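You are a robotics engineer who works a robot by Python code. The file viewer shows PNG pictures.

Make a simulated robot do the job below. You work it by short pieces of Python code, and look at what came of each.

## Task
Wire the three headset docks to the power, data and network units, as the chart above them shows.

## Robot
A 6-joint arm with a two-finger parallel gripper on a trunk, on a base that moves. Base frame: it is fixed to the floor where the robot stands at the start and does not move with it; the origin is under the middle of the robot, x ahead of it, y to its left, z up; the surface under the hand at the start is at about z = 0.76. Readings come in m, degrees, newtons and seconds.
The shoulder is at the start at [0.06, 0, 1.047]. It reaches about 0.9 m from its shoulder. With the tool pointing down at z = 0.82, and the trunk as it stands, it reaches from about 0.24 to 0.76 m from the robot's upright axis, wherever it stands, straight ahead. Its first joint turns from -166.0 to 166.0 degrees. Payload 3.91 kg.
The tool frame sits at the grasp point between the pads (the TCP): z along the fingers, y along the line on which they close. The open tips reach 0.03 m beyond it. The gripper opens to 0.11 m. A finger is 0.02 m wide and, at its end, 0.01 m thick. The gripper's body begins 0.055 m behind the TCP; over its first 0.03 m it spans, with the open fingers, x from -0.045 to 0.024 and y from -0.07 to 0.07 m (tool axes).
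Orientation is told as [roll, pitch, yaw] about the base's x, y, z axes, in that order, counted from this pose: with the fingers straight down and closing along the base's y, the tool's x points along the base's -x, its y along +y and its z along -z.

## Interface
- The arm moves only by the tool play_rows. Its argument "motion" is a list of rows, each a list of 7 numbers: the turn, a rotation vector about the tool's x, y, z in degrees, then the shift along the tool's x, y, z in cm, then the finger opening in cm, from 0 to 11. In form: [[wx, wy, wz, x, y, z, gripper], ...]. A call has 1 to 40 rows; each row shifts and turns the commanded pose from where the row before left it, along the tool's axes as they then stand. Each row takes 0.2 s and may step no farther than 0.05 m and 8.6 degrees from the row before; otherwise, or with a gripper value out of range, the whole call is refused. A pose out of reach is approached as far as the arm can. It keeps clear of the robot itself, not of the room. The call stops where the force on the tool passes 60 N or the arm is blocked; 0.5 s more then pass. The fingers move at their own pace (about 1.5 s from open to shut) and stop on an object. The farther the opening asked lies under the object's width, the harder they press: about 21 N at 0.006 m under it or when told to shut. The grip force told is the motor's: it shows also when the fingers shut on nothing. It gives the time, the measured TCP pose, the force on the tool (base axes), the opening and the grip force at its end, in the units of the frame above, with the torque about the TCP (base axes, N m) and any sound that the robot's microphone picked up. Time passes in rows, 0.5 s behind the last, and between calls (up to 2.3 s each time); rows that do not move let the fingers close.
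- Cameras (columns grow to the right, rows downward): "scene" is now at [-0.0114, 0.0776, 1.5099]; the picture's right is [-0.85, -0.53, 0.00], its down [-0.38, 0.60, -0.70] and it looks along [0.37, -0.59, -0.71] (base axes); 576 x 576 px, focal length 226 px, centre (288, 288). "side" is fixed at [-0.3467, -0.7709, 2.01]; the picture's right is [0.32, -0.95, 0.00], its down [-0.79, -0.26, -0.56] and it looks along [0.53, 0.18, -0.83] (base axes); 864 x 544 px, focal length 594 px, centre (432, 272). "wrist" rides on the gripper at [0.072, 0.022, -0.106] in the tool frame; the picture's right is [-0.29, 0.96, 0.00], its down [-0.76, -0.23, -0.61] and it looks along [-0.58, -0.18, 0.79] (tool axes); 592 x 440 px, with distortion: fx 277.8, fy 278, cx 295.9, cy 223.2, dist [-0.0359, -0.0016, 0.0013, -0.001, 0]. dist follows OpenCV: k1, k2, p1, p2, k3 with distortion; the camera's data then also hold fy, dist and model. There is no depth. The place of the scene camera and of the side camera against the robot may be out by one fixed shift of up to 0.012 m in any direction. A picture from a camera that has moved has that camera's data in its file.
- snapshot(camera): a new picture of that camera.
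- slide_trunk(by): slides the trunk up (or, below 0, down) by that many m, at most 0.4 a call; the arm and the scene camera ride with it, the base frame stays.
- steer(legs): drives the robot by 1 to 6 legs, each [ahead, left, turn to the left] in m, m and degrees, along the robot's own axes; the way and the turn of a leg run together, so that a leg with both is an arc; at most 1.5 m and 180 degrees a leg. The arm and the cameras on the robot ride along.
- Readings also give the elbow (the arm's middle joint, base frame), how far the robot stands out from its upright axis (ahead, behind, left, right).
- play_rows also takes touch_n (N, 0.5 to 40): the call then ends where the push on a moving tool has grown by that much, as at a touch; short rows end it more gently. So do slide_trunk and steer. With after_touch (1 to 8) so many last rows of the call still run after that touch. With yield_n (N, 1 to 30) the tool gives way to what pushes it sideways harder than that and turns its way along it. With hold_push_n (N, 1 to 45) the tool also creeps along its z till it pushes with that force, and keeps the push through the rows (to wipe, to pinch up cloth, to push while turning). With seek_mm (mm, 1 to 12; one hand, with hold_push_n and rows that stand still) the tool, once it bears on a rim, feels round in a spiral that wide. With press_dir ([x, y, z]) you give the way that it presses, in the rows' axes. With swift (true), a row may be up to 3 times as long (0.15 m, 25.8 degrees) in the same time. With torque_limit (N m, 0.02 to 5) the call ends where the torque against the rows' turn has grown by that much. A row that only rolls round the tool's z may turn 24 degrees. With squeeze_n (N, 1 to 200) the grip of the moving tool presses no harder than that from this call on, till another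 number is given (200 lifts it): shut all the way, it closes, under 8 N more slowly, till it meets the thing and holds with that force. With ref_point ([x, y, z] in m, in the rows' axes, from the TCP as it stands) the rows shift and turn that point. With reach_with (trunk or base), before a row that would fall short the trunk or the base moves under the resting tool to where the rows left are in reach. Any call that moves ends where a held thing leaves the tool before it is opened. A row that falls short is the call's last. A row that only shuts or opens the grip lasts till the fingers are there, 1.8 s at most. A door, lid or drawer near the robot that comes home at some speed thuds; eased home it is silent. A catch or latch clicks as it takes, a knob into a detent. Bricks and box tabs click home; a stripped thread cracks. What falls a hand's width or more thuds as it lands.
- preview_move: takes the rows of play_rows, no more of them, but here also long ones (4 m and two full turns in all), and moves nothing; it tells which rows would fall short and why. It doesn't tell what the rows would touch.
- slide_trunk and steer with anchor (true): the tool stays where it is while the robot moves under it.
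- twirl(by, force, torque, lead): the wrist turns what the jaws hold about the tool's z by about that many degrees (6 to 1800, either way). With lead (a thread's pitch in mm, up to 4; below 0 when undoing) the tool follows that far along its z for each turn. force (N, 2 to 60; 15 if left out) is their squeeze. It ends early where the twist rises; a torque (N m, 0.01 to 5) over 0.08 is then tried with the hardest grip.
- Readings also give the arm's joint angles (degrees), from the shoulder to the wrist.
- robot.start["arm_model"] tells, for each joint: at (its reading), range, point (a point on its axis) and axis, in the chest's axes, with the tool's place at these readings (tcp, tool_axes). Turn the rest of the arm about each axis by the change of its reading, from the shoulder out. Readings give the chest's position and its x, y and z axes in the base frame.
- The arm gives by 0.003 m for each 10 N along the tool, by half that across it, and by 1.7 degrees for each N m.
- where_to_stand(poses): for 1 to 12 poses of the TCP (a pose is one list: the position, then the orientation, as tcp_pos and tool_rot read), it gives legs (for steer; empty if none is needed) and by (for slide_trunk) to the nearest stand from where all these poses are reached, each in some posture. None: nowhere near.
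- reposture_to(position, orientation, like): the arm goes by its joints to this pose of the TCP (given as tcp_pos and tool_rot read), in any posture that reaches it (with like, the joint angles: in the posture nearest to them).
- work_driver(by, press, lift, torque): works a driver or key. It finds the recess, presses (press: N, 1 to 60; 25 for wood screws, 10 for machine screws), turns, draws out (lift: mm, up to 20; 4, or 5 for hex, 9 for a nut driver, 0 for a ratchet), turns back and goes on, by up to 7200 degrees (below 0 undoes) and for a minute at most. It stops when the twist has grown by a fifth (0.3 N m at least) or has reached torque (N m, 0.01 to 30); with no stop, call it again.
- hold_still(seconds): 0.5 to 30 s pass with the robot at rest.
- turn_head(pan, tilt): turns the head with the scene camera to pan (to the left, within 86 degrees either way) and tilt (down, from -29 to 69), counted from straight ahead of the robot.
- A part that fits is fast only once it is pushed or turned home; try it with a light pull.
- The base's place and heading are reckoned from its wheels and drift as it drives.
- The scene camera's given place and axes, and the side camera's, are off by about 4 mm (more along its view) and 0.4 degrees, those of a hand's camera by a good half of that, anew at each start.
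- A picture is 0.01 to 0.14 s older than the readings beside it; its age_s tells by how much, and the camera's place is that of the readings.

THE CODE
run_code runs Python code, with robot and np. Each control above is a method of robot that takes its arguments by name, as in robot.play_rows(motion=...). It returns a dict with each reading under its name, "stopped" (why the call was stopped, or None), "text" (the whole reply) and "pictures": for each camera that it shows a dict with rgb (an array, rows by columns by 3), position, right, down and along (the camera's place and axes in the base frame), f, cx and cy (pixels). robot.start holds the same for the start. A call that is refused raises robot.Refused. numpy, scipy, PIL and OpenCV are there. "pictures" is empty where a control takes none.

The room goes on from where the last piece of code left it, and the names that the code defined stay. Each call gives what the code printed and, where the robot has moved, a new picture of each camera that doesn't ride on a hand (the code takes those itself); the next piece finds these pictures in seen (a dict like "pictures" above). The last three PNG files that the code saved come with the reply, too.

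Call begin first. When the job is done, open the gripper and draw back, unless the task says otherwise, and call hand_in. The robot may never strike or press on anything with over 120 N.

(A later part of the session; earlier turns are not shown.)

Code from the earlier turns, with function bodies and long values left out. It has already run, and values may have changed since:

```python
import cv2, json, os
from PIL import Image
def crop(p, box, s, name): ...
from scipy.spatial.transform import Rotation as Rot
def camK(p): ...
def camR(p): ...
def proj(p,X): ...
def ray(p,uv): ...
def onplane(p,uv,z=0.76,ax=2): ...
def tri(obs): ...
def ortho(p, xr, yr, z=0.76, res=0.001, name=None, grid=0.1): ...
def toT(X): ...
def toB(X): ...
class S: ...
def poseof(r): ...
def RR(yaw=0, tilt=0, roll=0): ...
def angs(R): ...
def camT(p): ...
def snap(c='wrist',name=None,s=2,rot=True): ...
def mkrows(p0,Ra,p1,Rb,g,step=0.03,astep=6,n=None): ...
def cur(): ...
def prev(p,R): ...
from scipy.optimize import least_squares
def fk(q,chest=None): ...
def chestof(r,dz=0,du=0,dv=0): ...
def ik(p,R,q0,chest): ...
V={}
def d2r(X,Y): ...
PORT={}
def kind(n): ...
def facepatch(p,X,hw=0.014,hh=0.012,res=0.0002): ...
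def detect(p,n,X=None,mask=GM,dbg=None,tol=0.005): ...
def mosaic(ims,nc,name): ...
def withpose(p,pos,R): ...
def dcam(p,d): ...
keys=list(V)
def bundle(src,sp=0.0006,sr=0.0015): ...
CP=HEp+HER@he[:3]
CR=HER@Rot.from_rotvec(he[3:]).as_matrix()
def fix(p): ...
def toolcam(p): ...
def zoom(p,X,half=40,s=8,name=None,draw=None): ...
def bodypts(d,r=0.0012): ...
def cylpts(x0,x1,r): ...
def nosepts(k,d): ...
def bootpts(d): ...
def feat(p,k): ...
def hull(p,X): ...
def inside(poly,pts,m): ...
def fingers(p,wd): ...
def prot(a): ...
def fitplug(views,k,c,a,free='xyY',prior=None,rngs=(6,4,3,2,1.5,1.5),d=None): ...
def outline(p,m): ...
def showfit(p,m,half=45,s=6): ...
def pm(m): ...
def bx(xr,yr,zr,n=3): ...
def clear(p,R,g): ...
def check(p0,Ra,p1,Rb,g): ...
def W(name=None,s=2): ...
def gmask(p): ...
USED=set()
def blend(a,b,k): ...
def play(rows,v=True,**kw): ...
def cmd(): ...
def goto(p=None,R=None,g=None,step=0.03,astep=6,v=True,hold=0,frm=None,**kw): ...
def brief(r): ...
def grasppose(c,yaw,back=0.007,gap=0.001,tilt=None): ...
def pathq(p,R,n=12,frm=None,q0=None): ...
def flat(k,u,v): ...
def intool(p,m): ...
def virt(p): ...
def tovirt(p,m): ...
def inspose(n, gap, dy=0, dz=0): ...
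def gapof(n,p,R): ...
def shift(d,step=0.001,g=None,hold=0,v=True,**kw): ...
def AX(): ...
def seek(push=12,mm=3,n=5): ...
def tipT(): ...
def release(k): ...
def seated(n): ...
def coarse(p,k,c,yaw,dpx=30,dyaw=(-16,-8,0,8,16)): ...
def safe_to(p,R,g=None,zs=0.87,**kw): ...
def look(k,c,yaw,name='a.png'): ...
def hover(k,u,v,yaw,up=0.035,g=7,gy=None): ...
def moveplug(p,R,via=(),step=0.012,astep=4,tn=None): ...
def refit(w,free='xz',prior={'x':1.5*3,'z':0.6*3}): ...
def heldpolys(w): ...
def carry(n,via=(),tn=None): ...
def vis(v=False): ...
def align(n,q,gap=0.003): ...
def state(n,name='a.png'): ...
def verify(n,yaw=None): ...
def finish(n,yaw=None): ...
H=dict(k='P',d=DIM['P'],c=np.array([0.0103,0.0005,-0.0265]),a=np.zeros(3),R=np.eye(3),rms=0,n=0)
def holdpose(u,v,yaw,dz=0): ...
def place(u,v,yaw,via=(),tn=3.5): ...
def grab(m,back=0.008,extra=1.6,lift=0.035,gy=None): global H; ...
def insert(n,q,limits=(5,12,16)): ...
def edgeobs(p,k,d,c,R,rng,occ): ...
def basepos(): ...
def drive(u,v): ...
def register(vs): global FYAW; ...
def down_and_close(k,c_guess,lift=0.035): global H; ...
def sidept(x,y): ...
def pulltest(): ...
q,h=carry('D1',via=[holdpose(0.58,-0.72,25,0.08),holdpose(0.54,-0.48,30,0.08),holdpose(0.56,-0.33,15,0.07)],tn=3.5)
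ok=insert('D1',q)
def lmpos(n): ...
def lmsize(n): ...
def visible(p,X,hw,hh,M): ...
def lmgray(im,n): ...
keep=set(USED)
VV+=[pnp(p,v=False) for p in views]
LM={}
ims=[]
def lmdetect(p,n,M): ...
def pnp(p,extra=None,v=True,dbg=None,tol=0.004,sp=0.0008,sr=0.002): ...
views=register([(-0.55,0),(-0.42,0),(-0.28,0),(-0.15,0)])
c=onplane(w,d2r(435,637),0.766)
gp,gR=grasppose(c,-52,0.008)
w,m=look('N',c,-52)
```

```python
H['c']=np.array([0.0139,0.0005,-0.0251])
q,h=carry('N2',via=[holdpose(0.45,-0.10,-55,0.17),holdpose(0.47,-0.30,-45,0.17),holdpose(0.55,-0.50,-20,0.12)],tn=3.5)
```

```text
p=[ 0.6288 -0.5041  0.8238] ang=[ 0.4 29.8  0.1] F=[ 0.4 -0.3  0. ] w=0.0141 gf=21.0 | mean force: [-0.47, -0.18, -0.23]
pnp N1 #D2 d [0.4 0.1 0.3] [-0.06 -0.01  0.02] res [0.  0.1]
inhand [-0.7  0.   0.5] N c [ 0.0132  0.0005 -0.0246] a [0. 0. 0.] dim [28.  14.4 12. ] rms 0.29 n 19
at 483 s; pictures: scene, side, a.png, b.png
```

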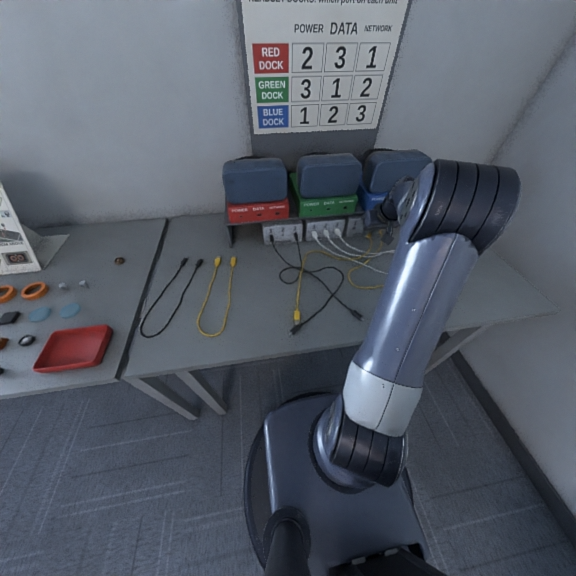

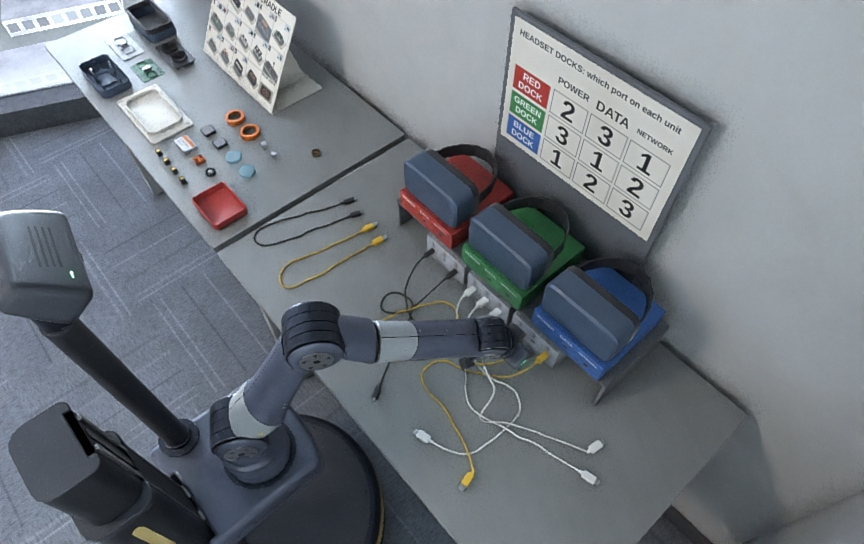

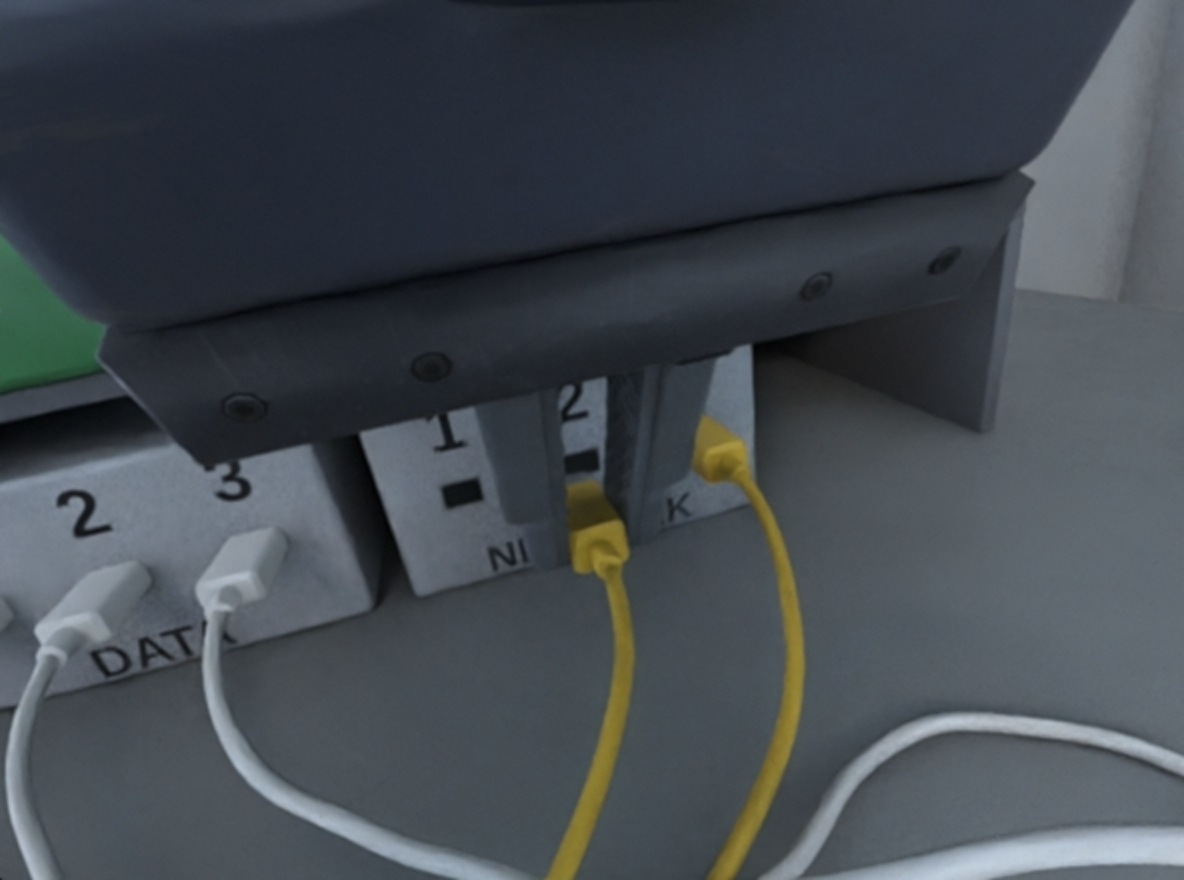

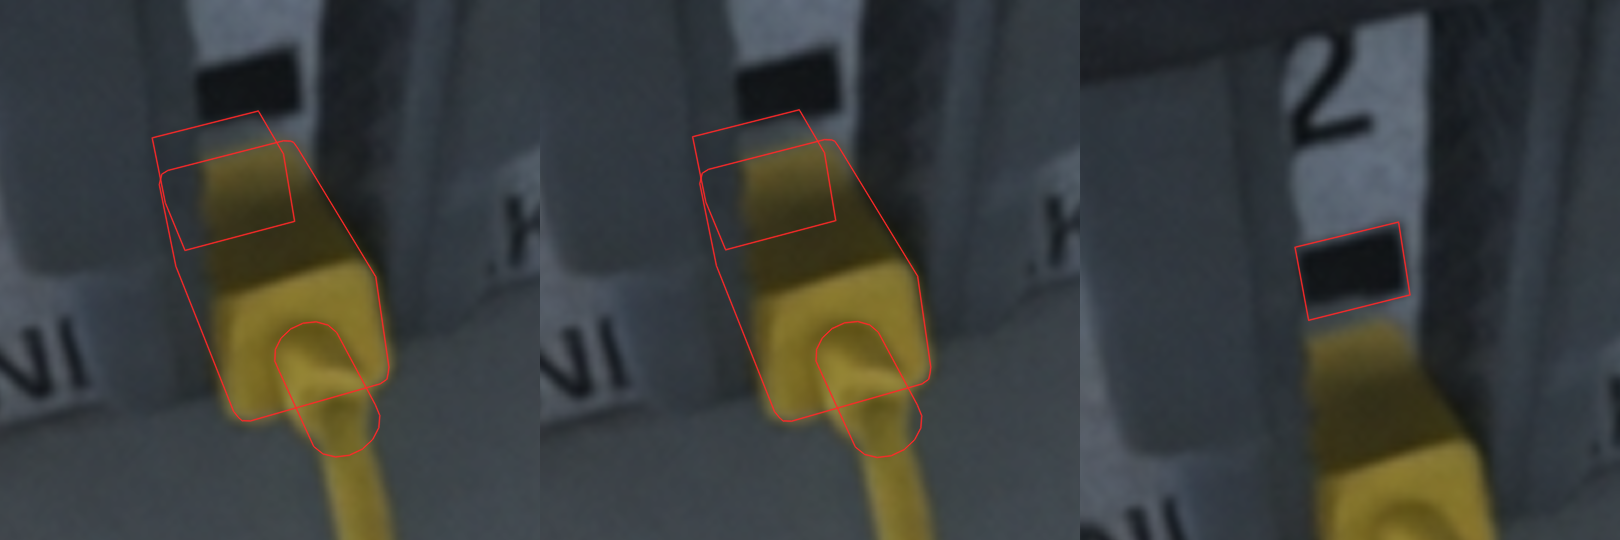

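```python
H['c']=np.array([0.0135,0.0005,-0.0251])
ok=insert('N2',q); print(ok)
if ok: finish('N2')
```

```text
align [-3.7 -0.2 -1.3] [ 0.  30.2  0. ] 1
align [-2.   0.4  0.5] [-0.1 30.2 -0.1] 1
p=[ 0.6509 -0.5114  0.8233] ang=[ 0.4 29.7  0. ] F=[ 1.6 -0.4 -0.3] w=0.0141 gf=21.3 | stopped in row 14: the force on the tool changed by as much as was asked; the commanded pose now lies on the row's line, as far along as the tool got
tip in port [5.5 0.2 0.3] [ 0.5 29.7 -0. ]
p=[ 0.6541 -0.5105  0.8237] ang=[ 0.2 29.5  0. ] F=[ 0.2 -1.2 -1.4] w=0.0141 gf=21.2 | stopped in row 10: the force on the tool changed by as much as was asked; the commanded pose now lies on the row's line, as far along as the tool got
tip in port [9.3 0.2 0.2] [ 0.3 29.6 -0. ]
p=[ 0.6564 -0.5122  0.8225] ang=[ 0.3 29.5  0. ] F=[-3.8 -0.4 -0.6] w=0.0141 gf=21.4 | heard: snap | stopped in row 12: the force on the tool changed by as much as was asked; the commanded pose now lies on the row's line, as far along as the tool got
tip in port [11.3  0.2  0.1] [ 0.4 29.5 -0. ]
tip in port [11.3  0.2  0.1] [ 0.4 29.5 -0. ]
True
p=[ 0.6564 -0.5122  0.8224] ang=[ 0.4 29.6  0. ] F=[ 1.2 -0.3 -0.4] w=0.0141 gf=20.9 | stopped in row 7: the force on the tool changed by as much as was asked; the commanded pose now lies on the row's line, as far along as the tool got
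p=[ 0.6564 -0.5122  0.8224] ang=[ 0.4 29.6  0. ] F=[ 0.5 -0.3 -0.8] w=0.0141 gf=21.1 | stopped in row 4: the force on the tool changed by as much as was asked; the commanded pose now lies on the row's line, as far along as the tool got
pull: stopped True moved mm [-0. -0.  0.] F [ 0.5 -0.3 -0.8]
p=[ 0.6454 -0.5105  0.857 ] ang=[ 0.5 29.9  0. ] F=[ 0.4 -0.5 -0.7] w=0.0242 gf=0.0
pnp N1 rD bN #D3 #N1 #N2 d [0.8 0.2 0.3] [-0.03  0.02 -0.05] res [0.1 0.1 0.  0.1 0.  0.1]
N2 off seat mm [-0.2  0.   1.2] pitch 0.8 64
at 502 s; pictures: scene, side, a.png, b.png
```

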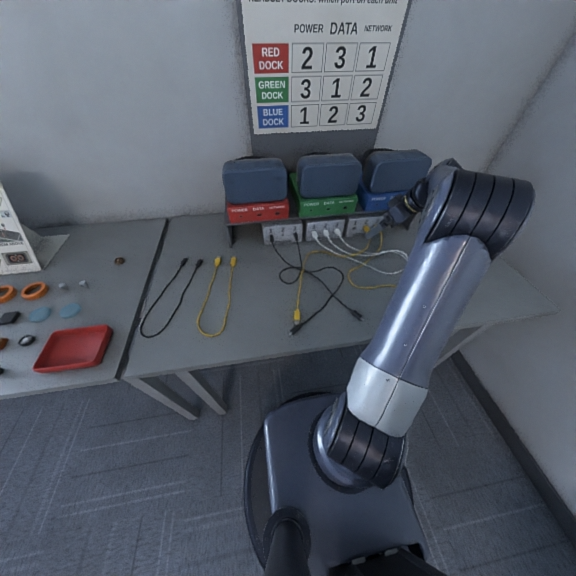

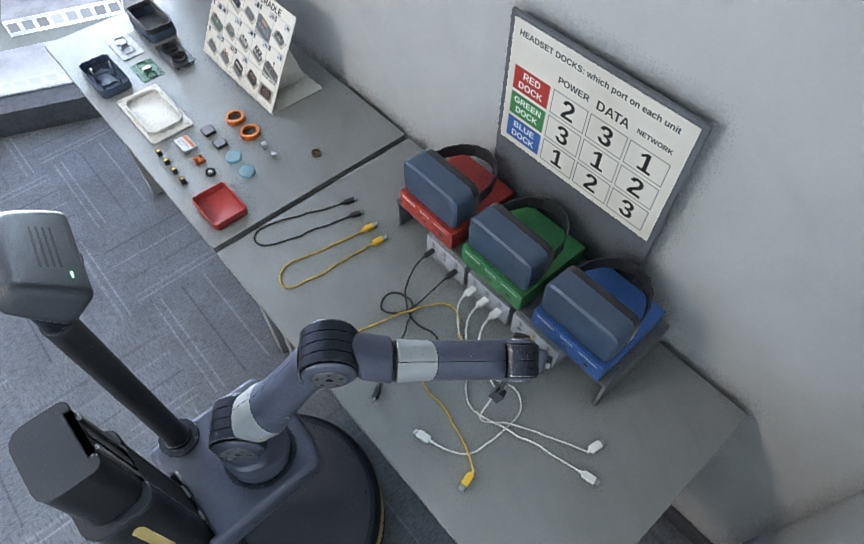

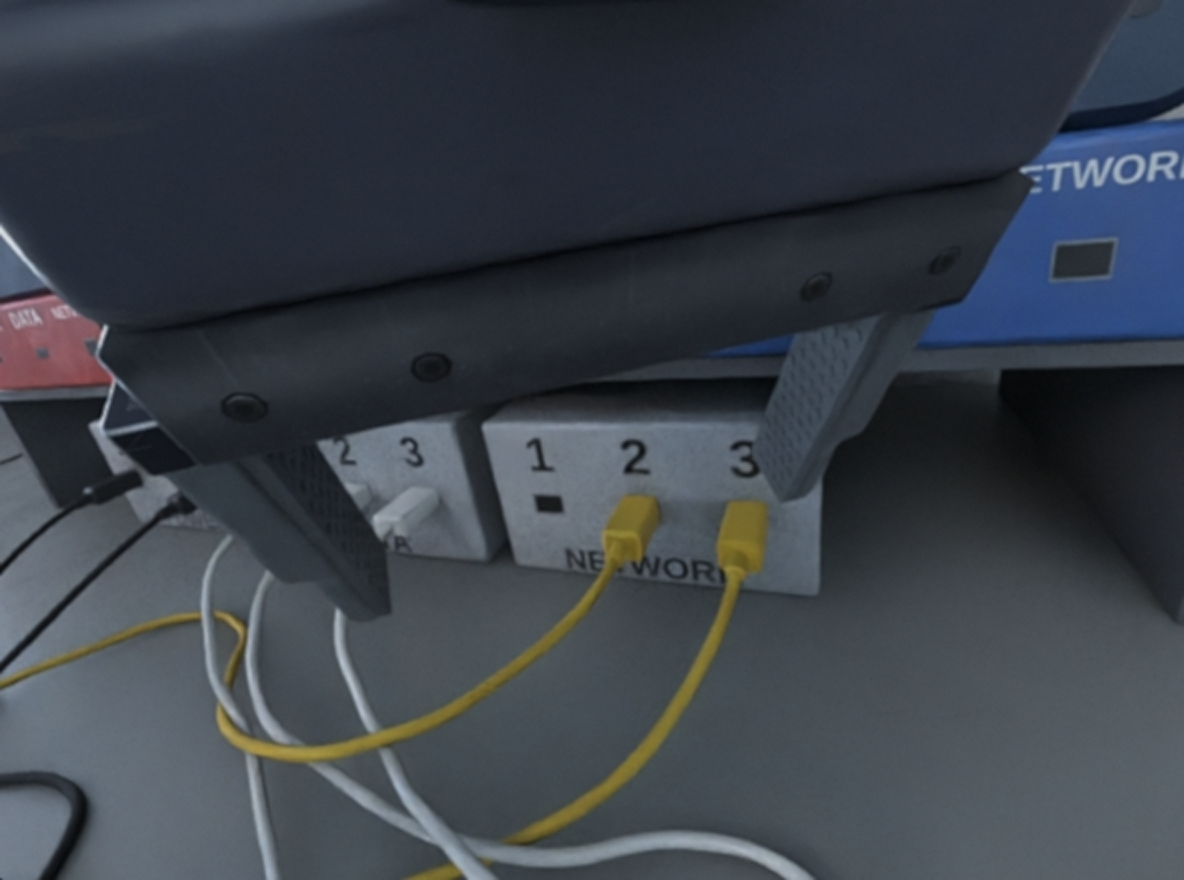

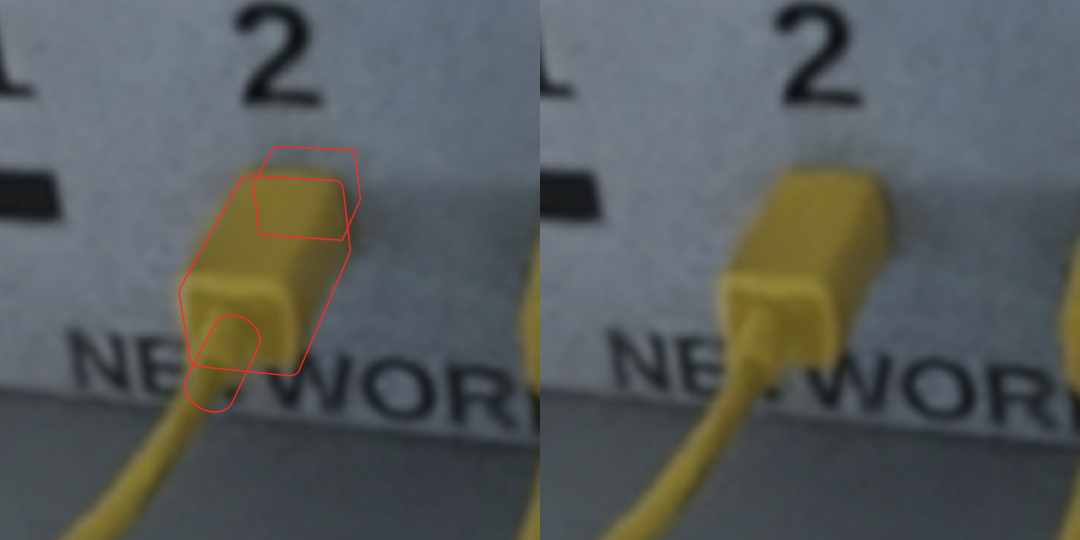

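```python
def safe_hi(p,R,g): return safe_to(p,R,g=g,zs=0.90)
def hover(k,u,v,yaw,up=0.035,g=7,gy=None):
    c=flat(k,u,v); gp,gR=grasppose(c,yaw if gy is None else gy,0.009); safe_to(gp+[0,0,up],gR,g=g,zs=0.90); play([[0,0,0,0,0,0,g]],v=False)
    w,m=look(k,c,yaw); Image.fromarray(np.hstack([showfit(w,m),zoom(w,m['c'],45,6)[0]])).save('b.png'); return m
m=hover('N',0.608,-0.035,-8)
assert m['rms']<0.45 and m['n']>70
grab(m)
```

```text
N c [ 0.6052 -0.0345  0.766 ] a [-7.  0.  0.] dim [28.  14.4 12. ] rms 0.29 n 88
p=[ 0.5903 -0.0339  0.7913] ang=[-7. 30.  0.] F=[-1.  -0.1 -0.5] w=0.0309 gf=0.1 | stopped in row 10: the force on the tool changed by as much as was asked; the commanded pose now lies on the row's line, as far along as the tool got
N c [ 0.0159  0.     -0.0255] a [0.2 0.  0. ] dim [28.  14.4 12. ] rms 0.46 n 86
p=[ 0.5898 -0.0338  0.7915] ang=[-7.  29.9 -0.1] F=[-0.1  0.4  0.3] w=0.0141 gf=21.0 | mean force: [-0.16, -0.13, 0.03]
inhand [-2.6  0.   1.6] N c [ 0.0132  0.0005 -0.0239] a [0. 0. 0.] dim [28.  14.4 12. ] rms 0.46 n 17
z 0.7905
at 517 s; pictures: scene, side, a.png, b.png, c.png
```

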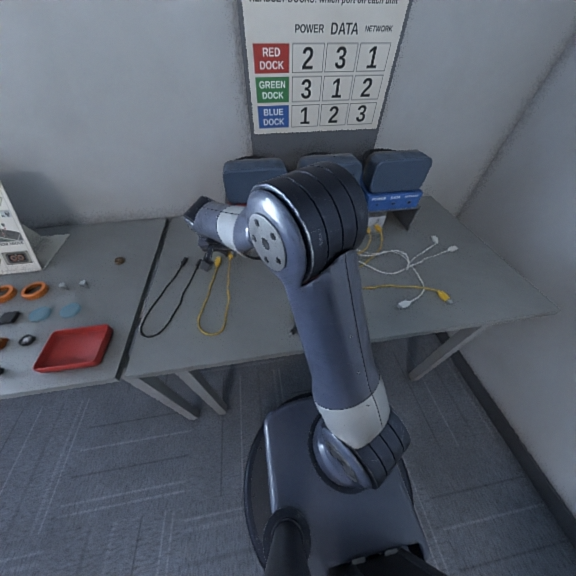

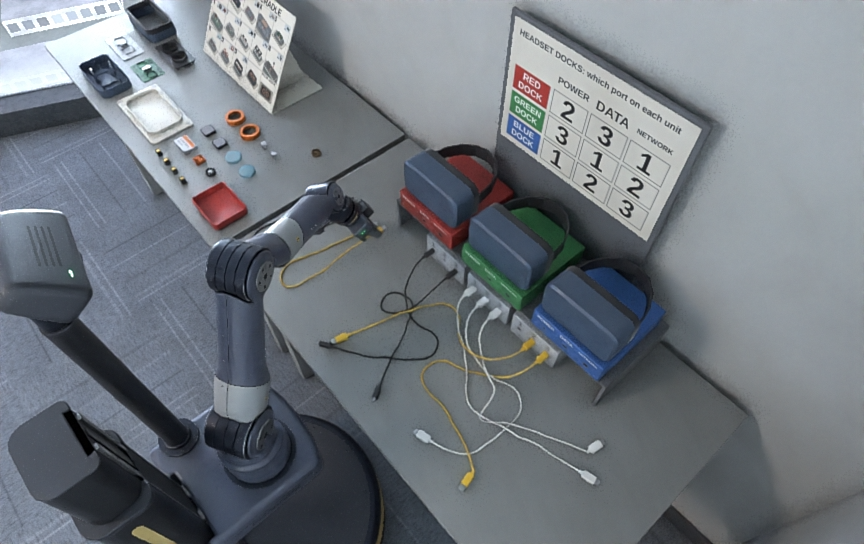

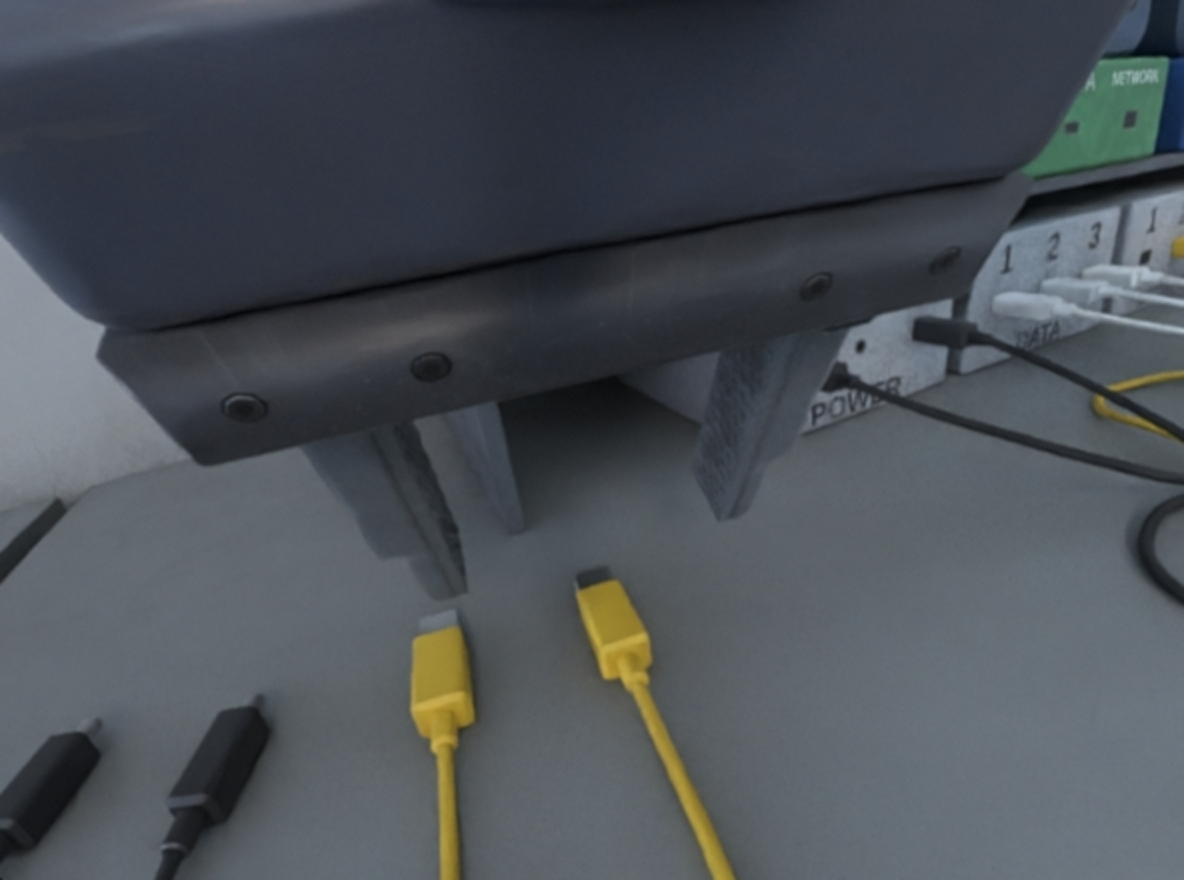

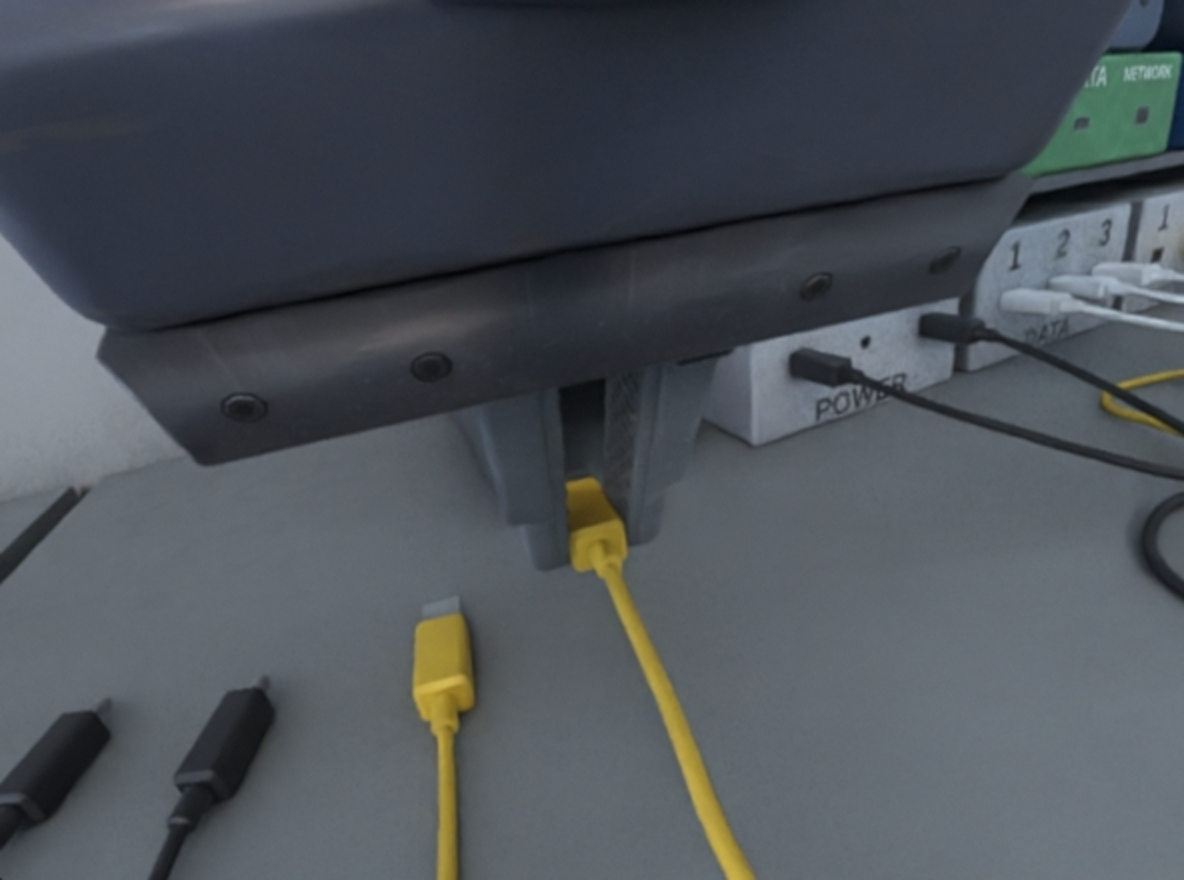

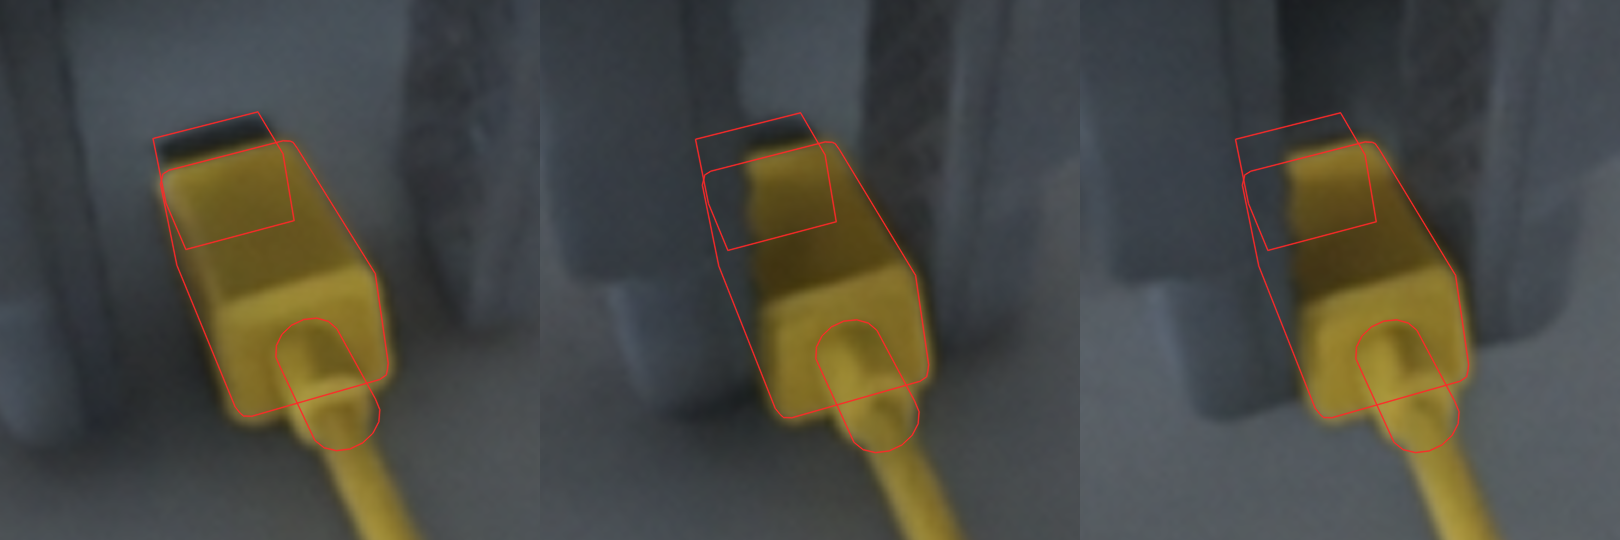

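```python
H['c']=np.array([0.015,0.0005,-0.0251])
q,h=carry('N1',via=[holdpose(0.56,-0.10,-20,0.11),holdpose(0.54,-0.30,-30,0.12),holdpose(0.57,-0.45,-15,0.10)],tn=3.5)
```

```text
p=[ 0.6302 -0.4628  0.8214] ang=[ 0.2 30.   0.2] F=[0.2 0.1 0.4] w=0.0141 gf=20.8 | mean force: [-0.19, 0.26, -0.12]
pnp #D1 d [-0.2  0.  -0.5] [-0.03  0.01  0.01] res [0.]
inhand [-1.5  0.   1. ] N c [ 0.0135  0.0005 -0.0241] a [0. 0. 0.] dim [28.  14.4 12. ] rms 0.38 n 17
at 543 s; pictures: scene, side, a.png, b.png
```

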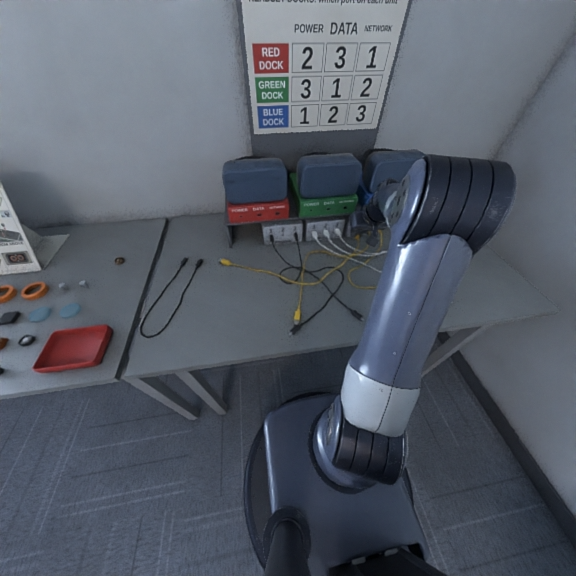

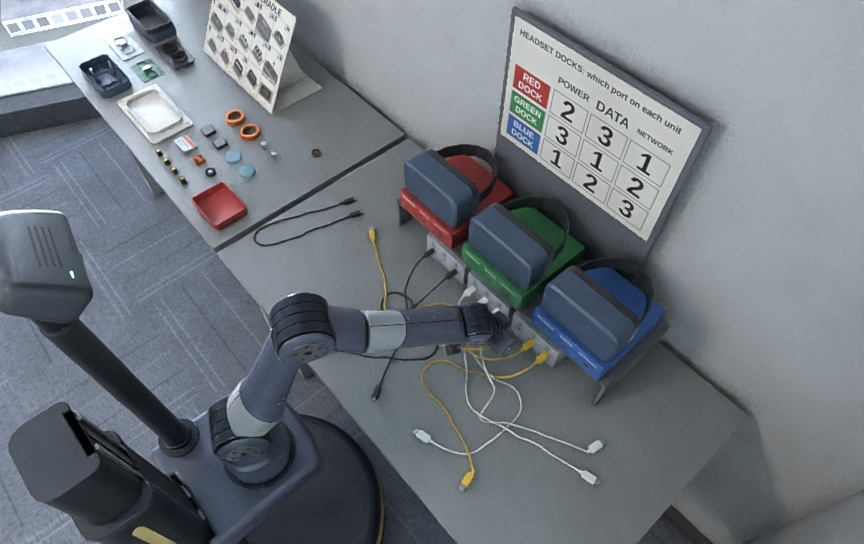

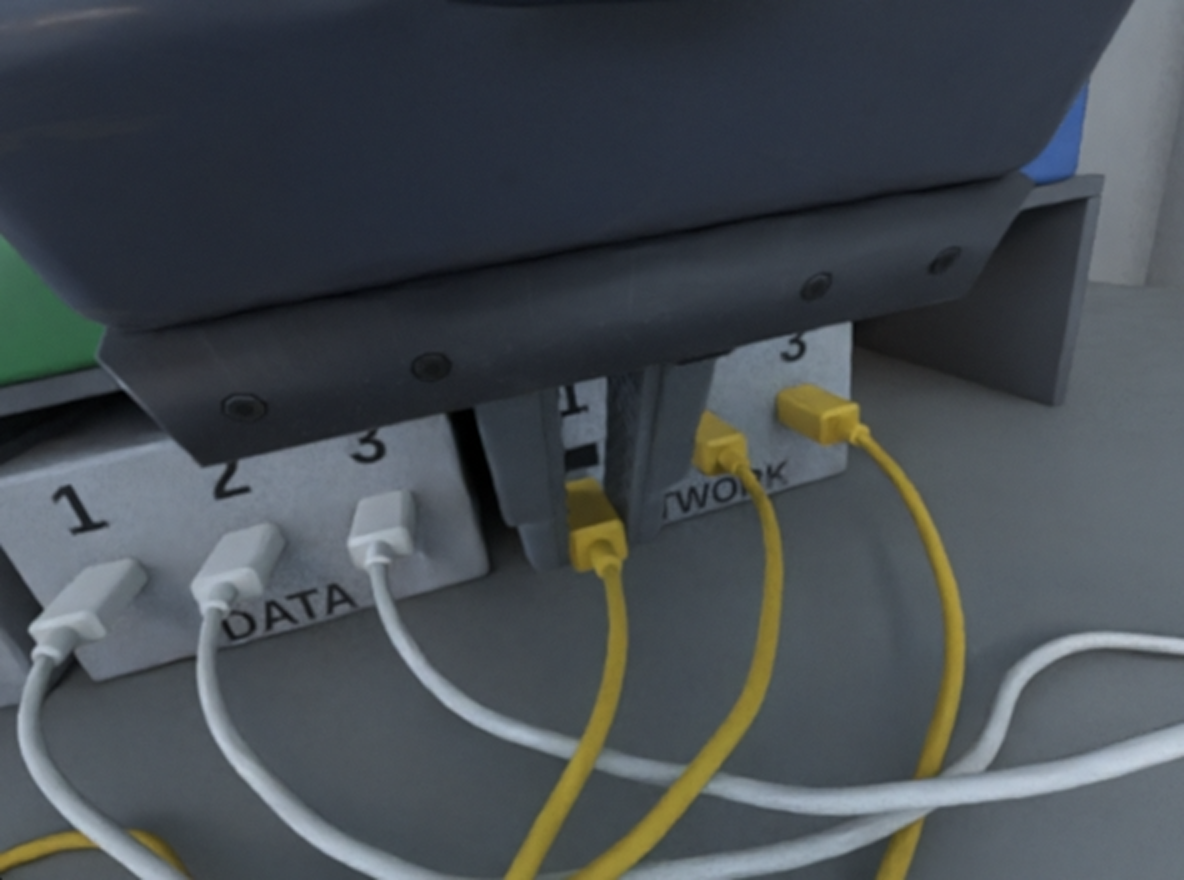

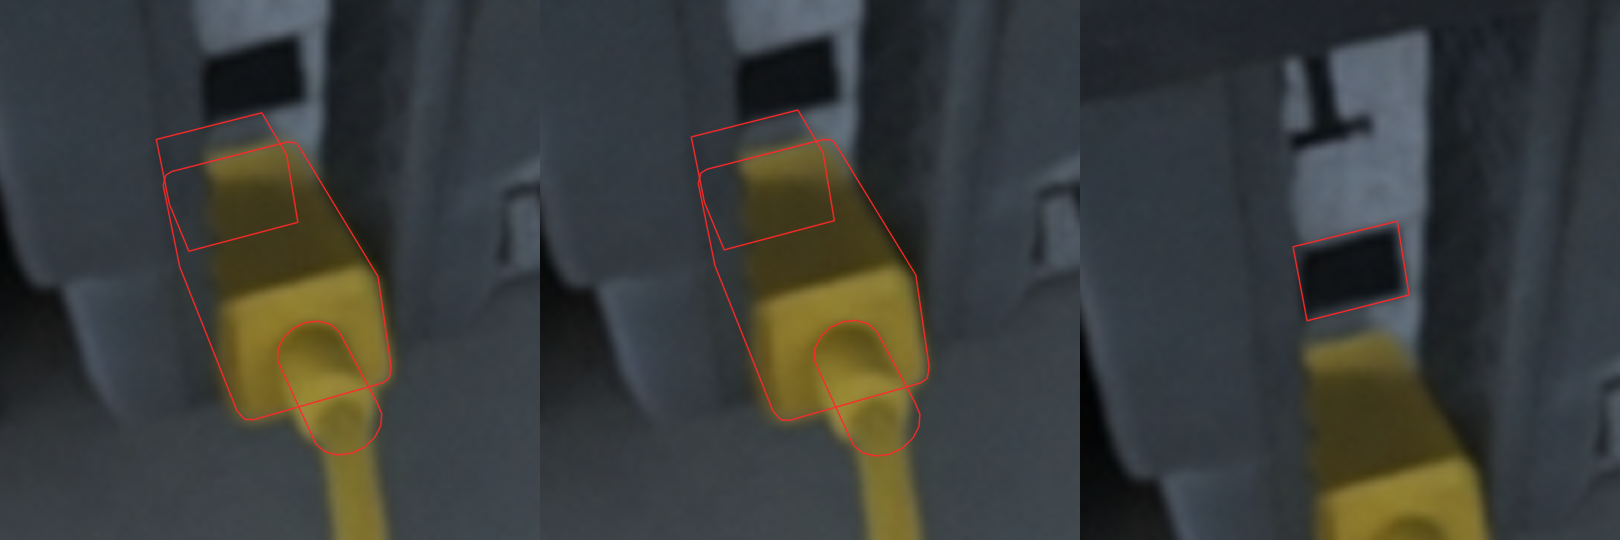

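```python
H['c']=np.array([0.0146,0.0005,-0.0249])
ok=insert('N1',q); print(ok)
if ok: finish('N1')
```

```text
align [-2.3  0.1 -0.6] [ 0.2 29.9 -0.4] 0
align [-3.9  1.   0.7] [ 0.2 29.8  0.1] 0
p=[ 0.6487 -0.4705  0.8219] ang=[ 0.2 30.   0. ] F=[ 0.3  0.3 -1.1] w=0.0141 gf=20.9 | stopped in row 15: the force on the tool changed by as much as was asked; the commanded pose now lies on the row's line, as far along as the tool got
tip in port [ 5.  -0.  -0.7] [ 0.2 30.   0. ]
p=[ 0.6553 -0.4698  0.8226] ang=[ 0.4 29.4  0.2] F=[-3.4 -0.6 -2.1] w=0.0141 gf=20.9 | heard: snap | stopped in row 14: the force on the tool changed by as much as was asked; the commanded pose now lies on the row's line, as far along as the tool got
tip in port [11.5 -0.2 -0.3] [ 0.4 29.4  0.2]
tip in port [11.5 -0.2 -0.3] [ 0.4 29.4  0.2]
True
p=[ 0.6551 -0.4696  0.8222] ang=[ 0.1 29.9  0. ] F=[ 0.2 -0.7 -1.4] w=0.0141 gf=20.4 | stopped in row 3: the force on the tool changed by as much as was asked; the commanded pose now lies on the row's line, as far along as the tool got
p=[ 0.6551 -0.4697  0.8222] ang=[ 0.1 29.9  0.1] F=[ 1.6  0.1 -0.9] w=0.0141 gf=20.9 | stopped in row 3: the force on the tool changed by as much as was asked; the commanded pose now lies on the row's line, as far along as the tool got
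pull: stopped True moved mm [ 0.  -0.1 -0. ] F [ 1.6  0.1 -0.9]
p=[ 0.6423 -0.4691  0.8582] ang=[-0.1 30.3  0.1] F=[ 0.3 -0.2 -1.1] w=0.0240 gf=0.1
pnp rP rD #D2 #D3 #N1 d [-0.2  0.6 -0.5] [-0.08  0.02 -0.02] res [0.1 0.1 0.1 0.  0.1]
N1 off seat mm [ 1.2  0.  -0. ] pitch -0.3 64
at 560 s; pictures: scene, side, a.png, b.png
```

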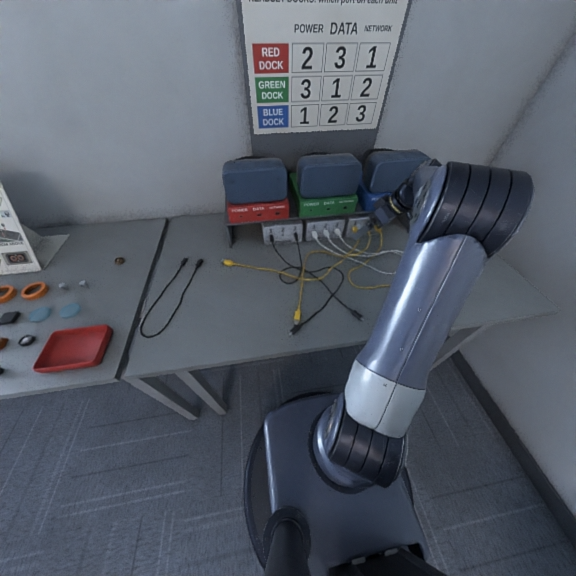

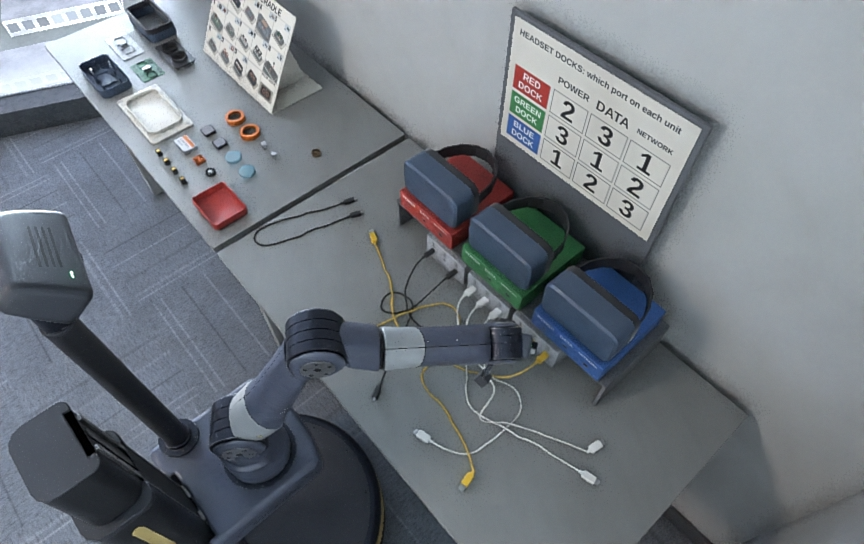

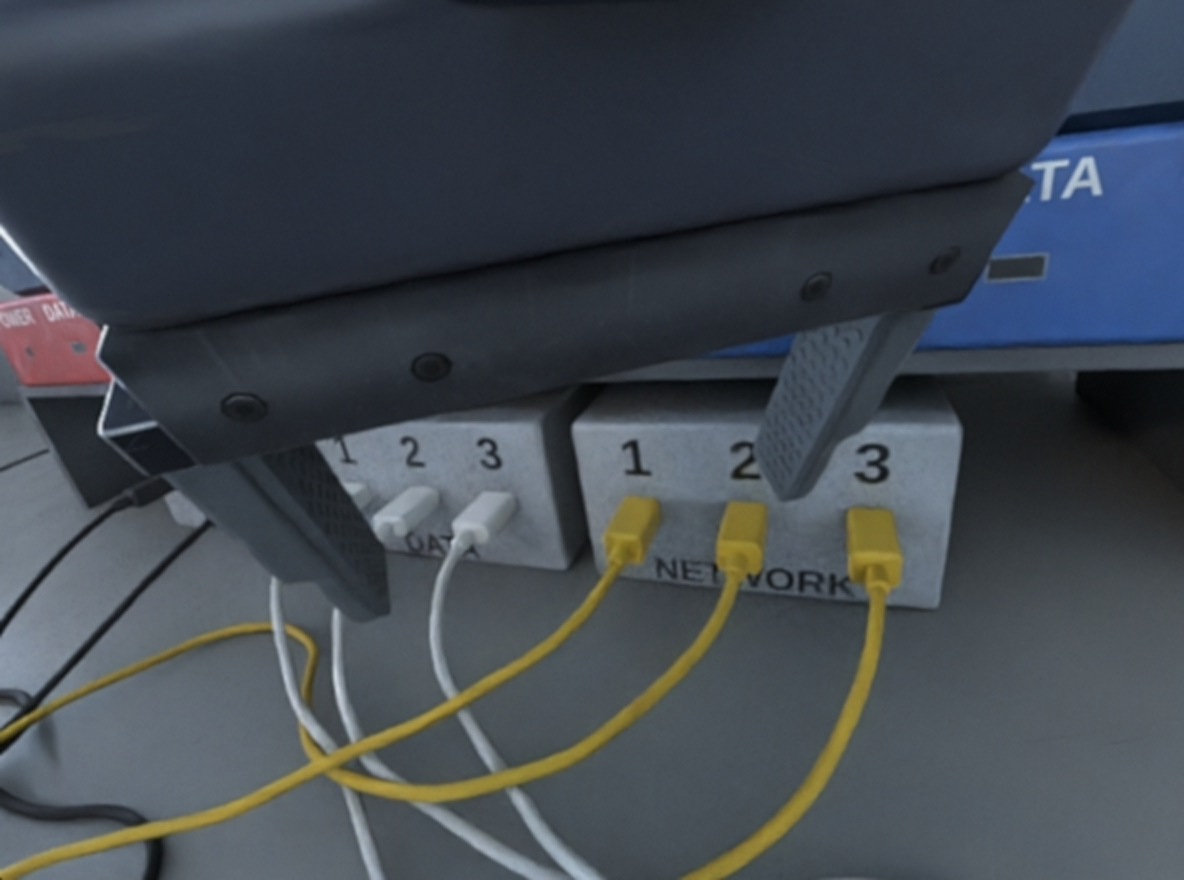

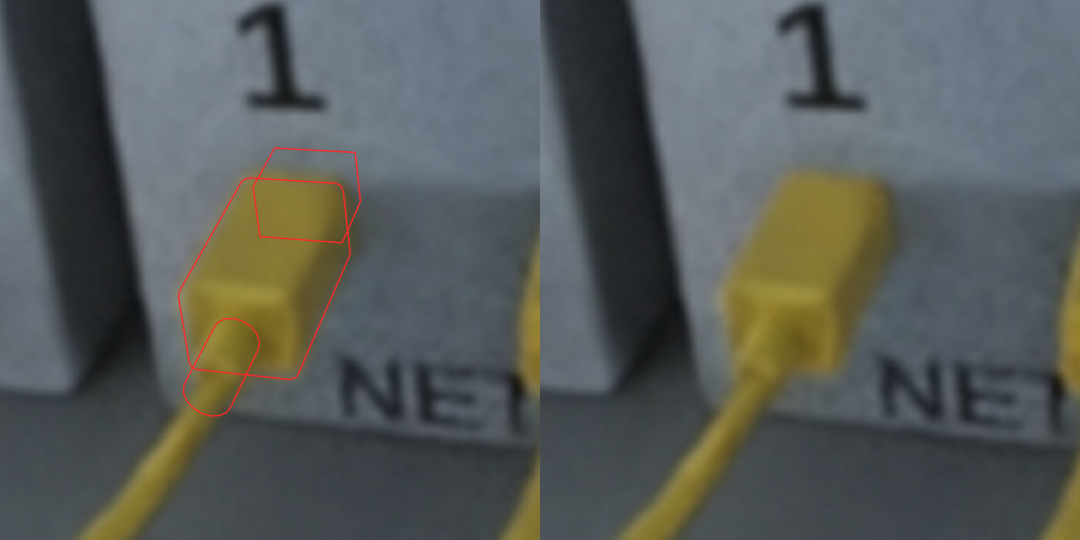

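```python
m=hover('P',0.614,0.073,-22)
assert m['rms']<0.6 and m['n']>60
grab(m)
```

```text
P c [0.614  0.0762 0.7655] a [-16.3   0.    0. ] dim [28. 11. 11.] rms 0.57 n 78
p=[0.6019 0.0791 0.7916] ang=[-16.4  30.   -0.1] F=[0.2 0.2 0.1] w=0.0279 gf=0.0 | stopped in row 9: the force on the tool changed by as much as was asked; the commanded pose now lies on the row's line, as far along as the tool got
P c [ 0.0136  0.0007 -0.026 ] a [1.2 0.  0. ] dim [28. 11. 11.] rms 0.65 n 71
p=[0.6006 0.08   0.7908] ang=[-16.3  29.8  -0.1] F=[-0.6 -0.3 -0.3] w=0.0110 gf=20.9 | mean force: [-0.24, -0.08, 0.13]
inhand [-0.7  0.   0.6] P c [ 0.013   0.0005 -0.0254] a [0. 0. 0.] dim [28. 11. 11.] rms 0.22 n 9
z 0.7910
at 574 s; pictures: scene, side, a.png, b.png, c.png
```

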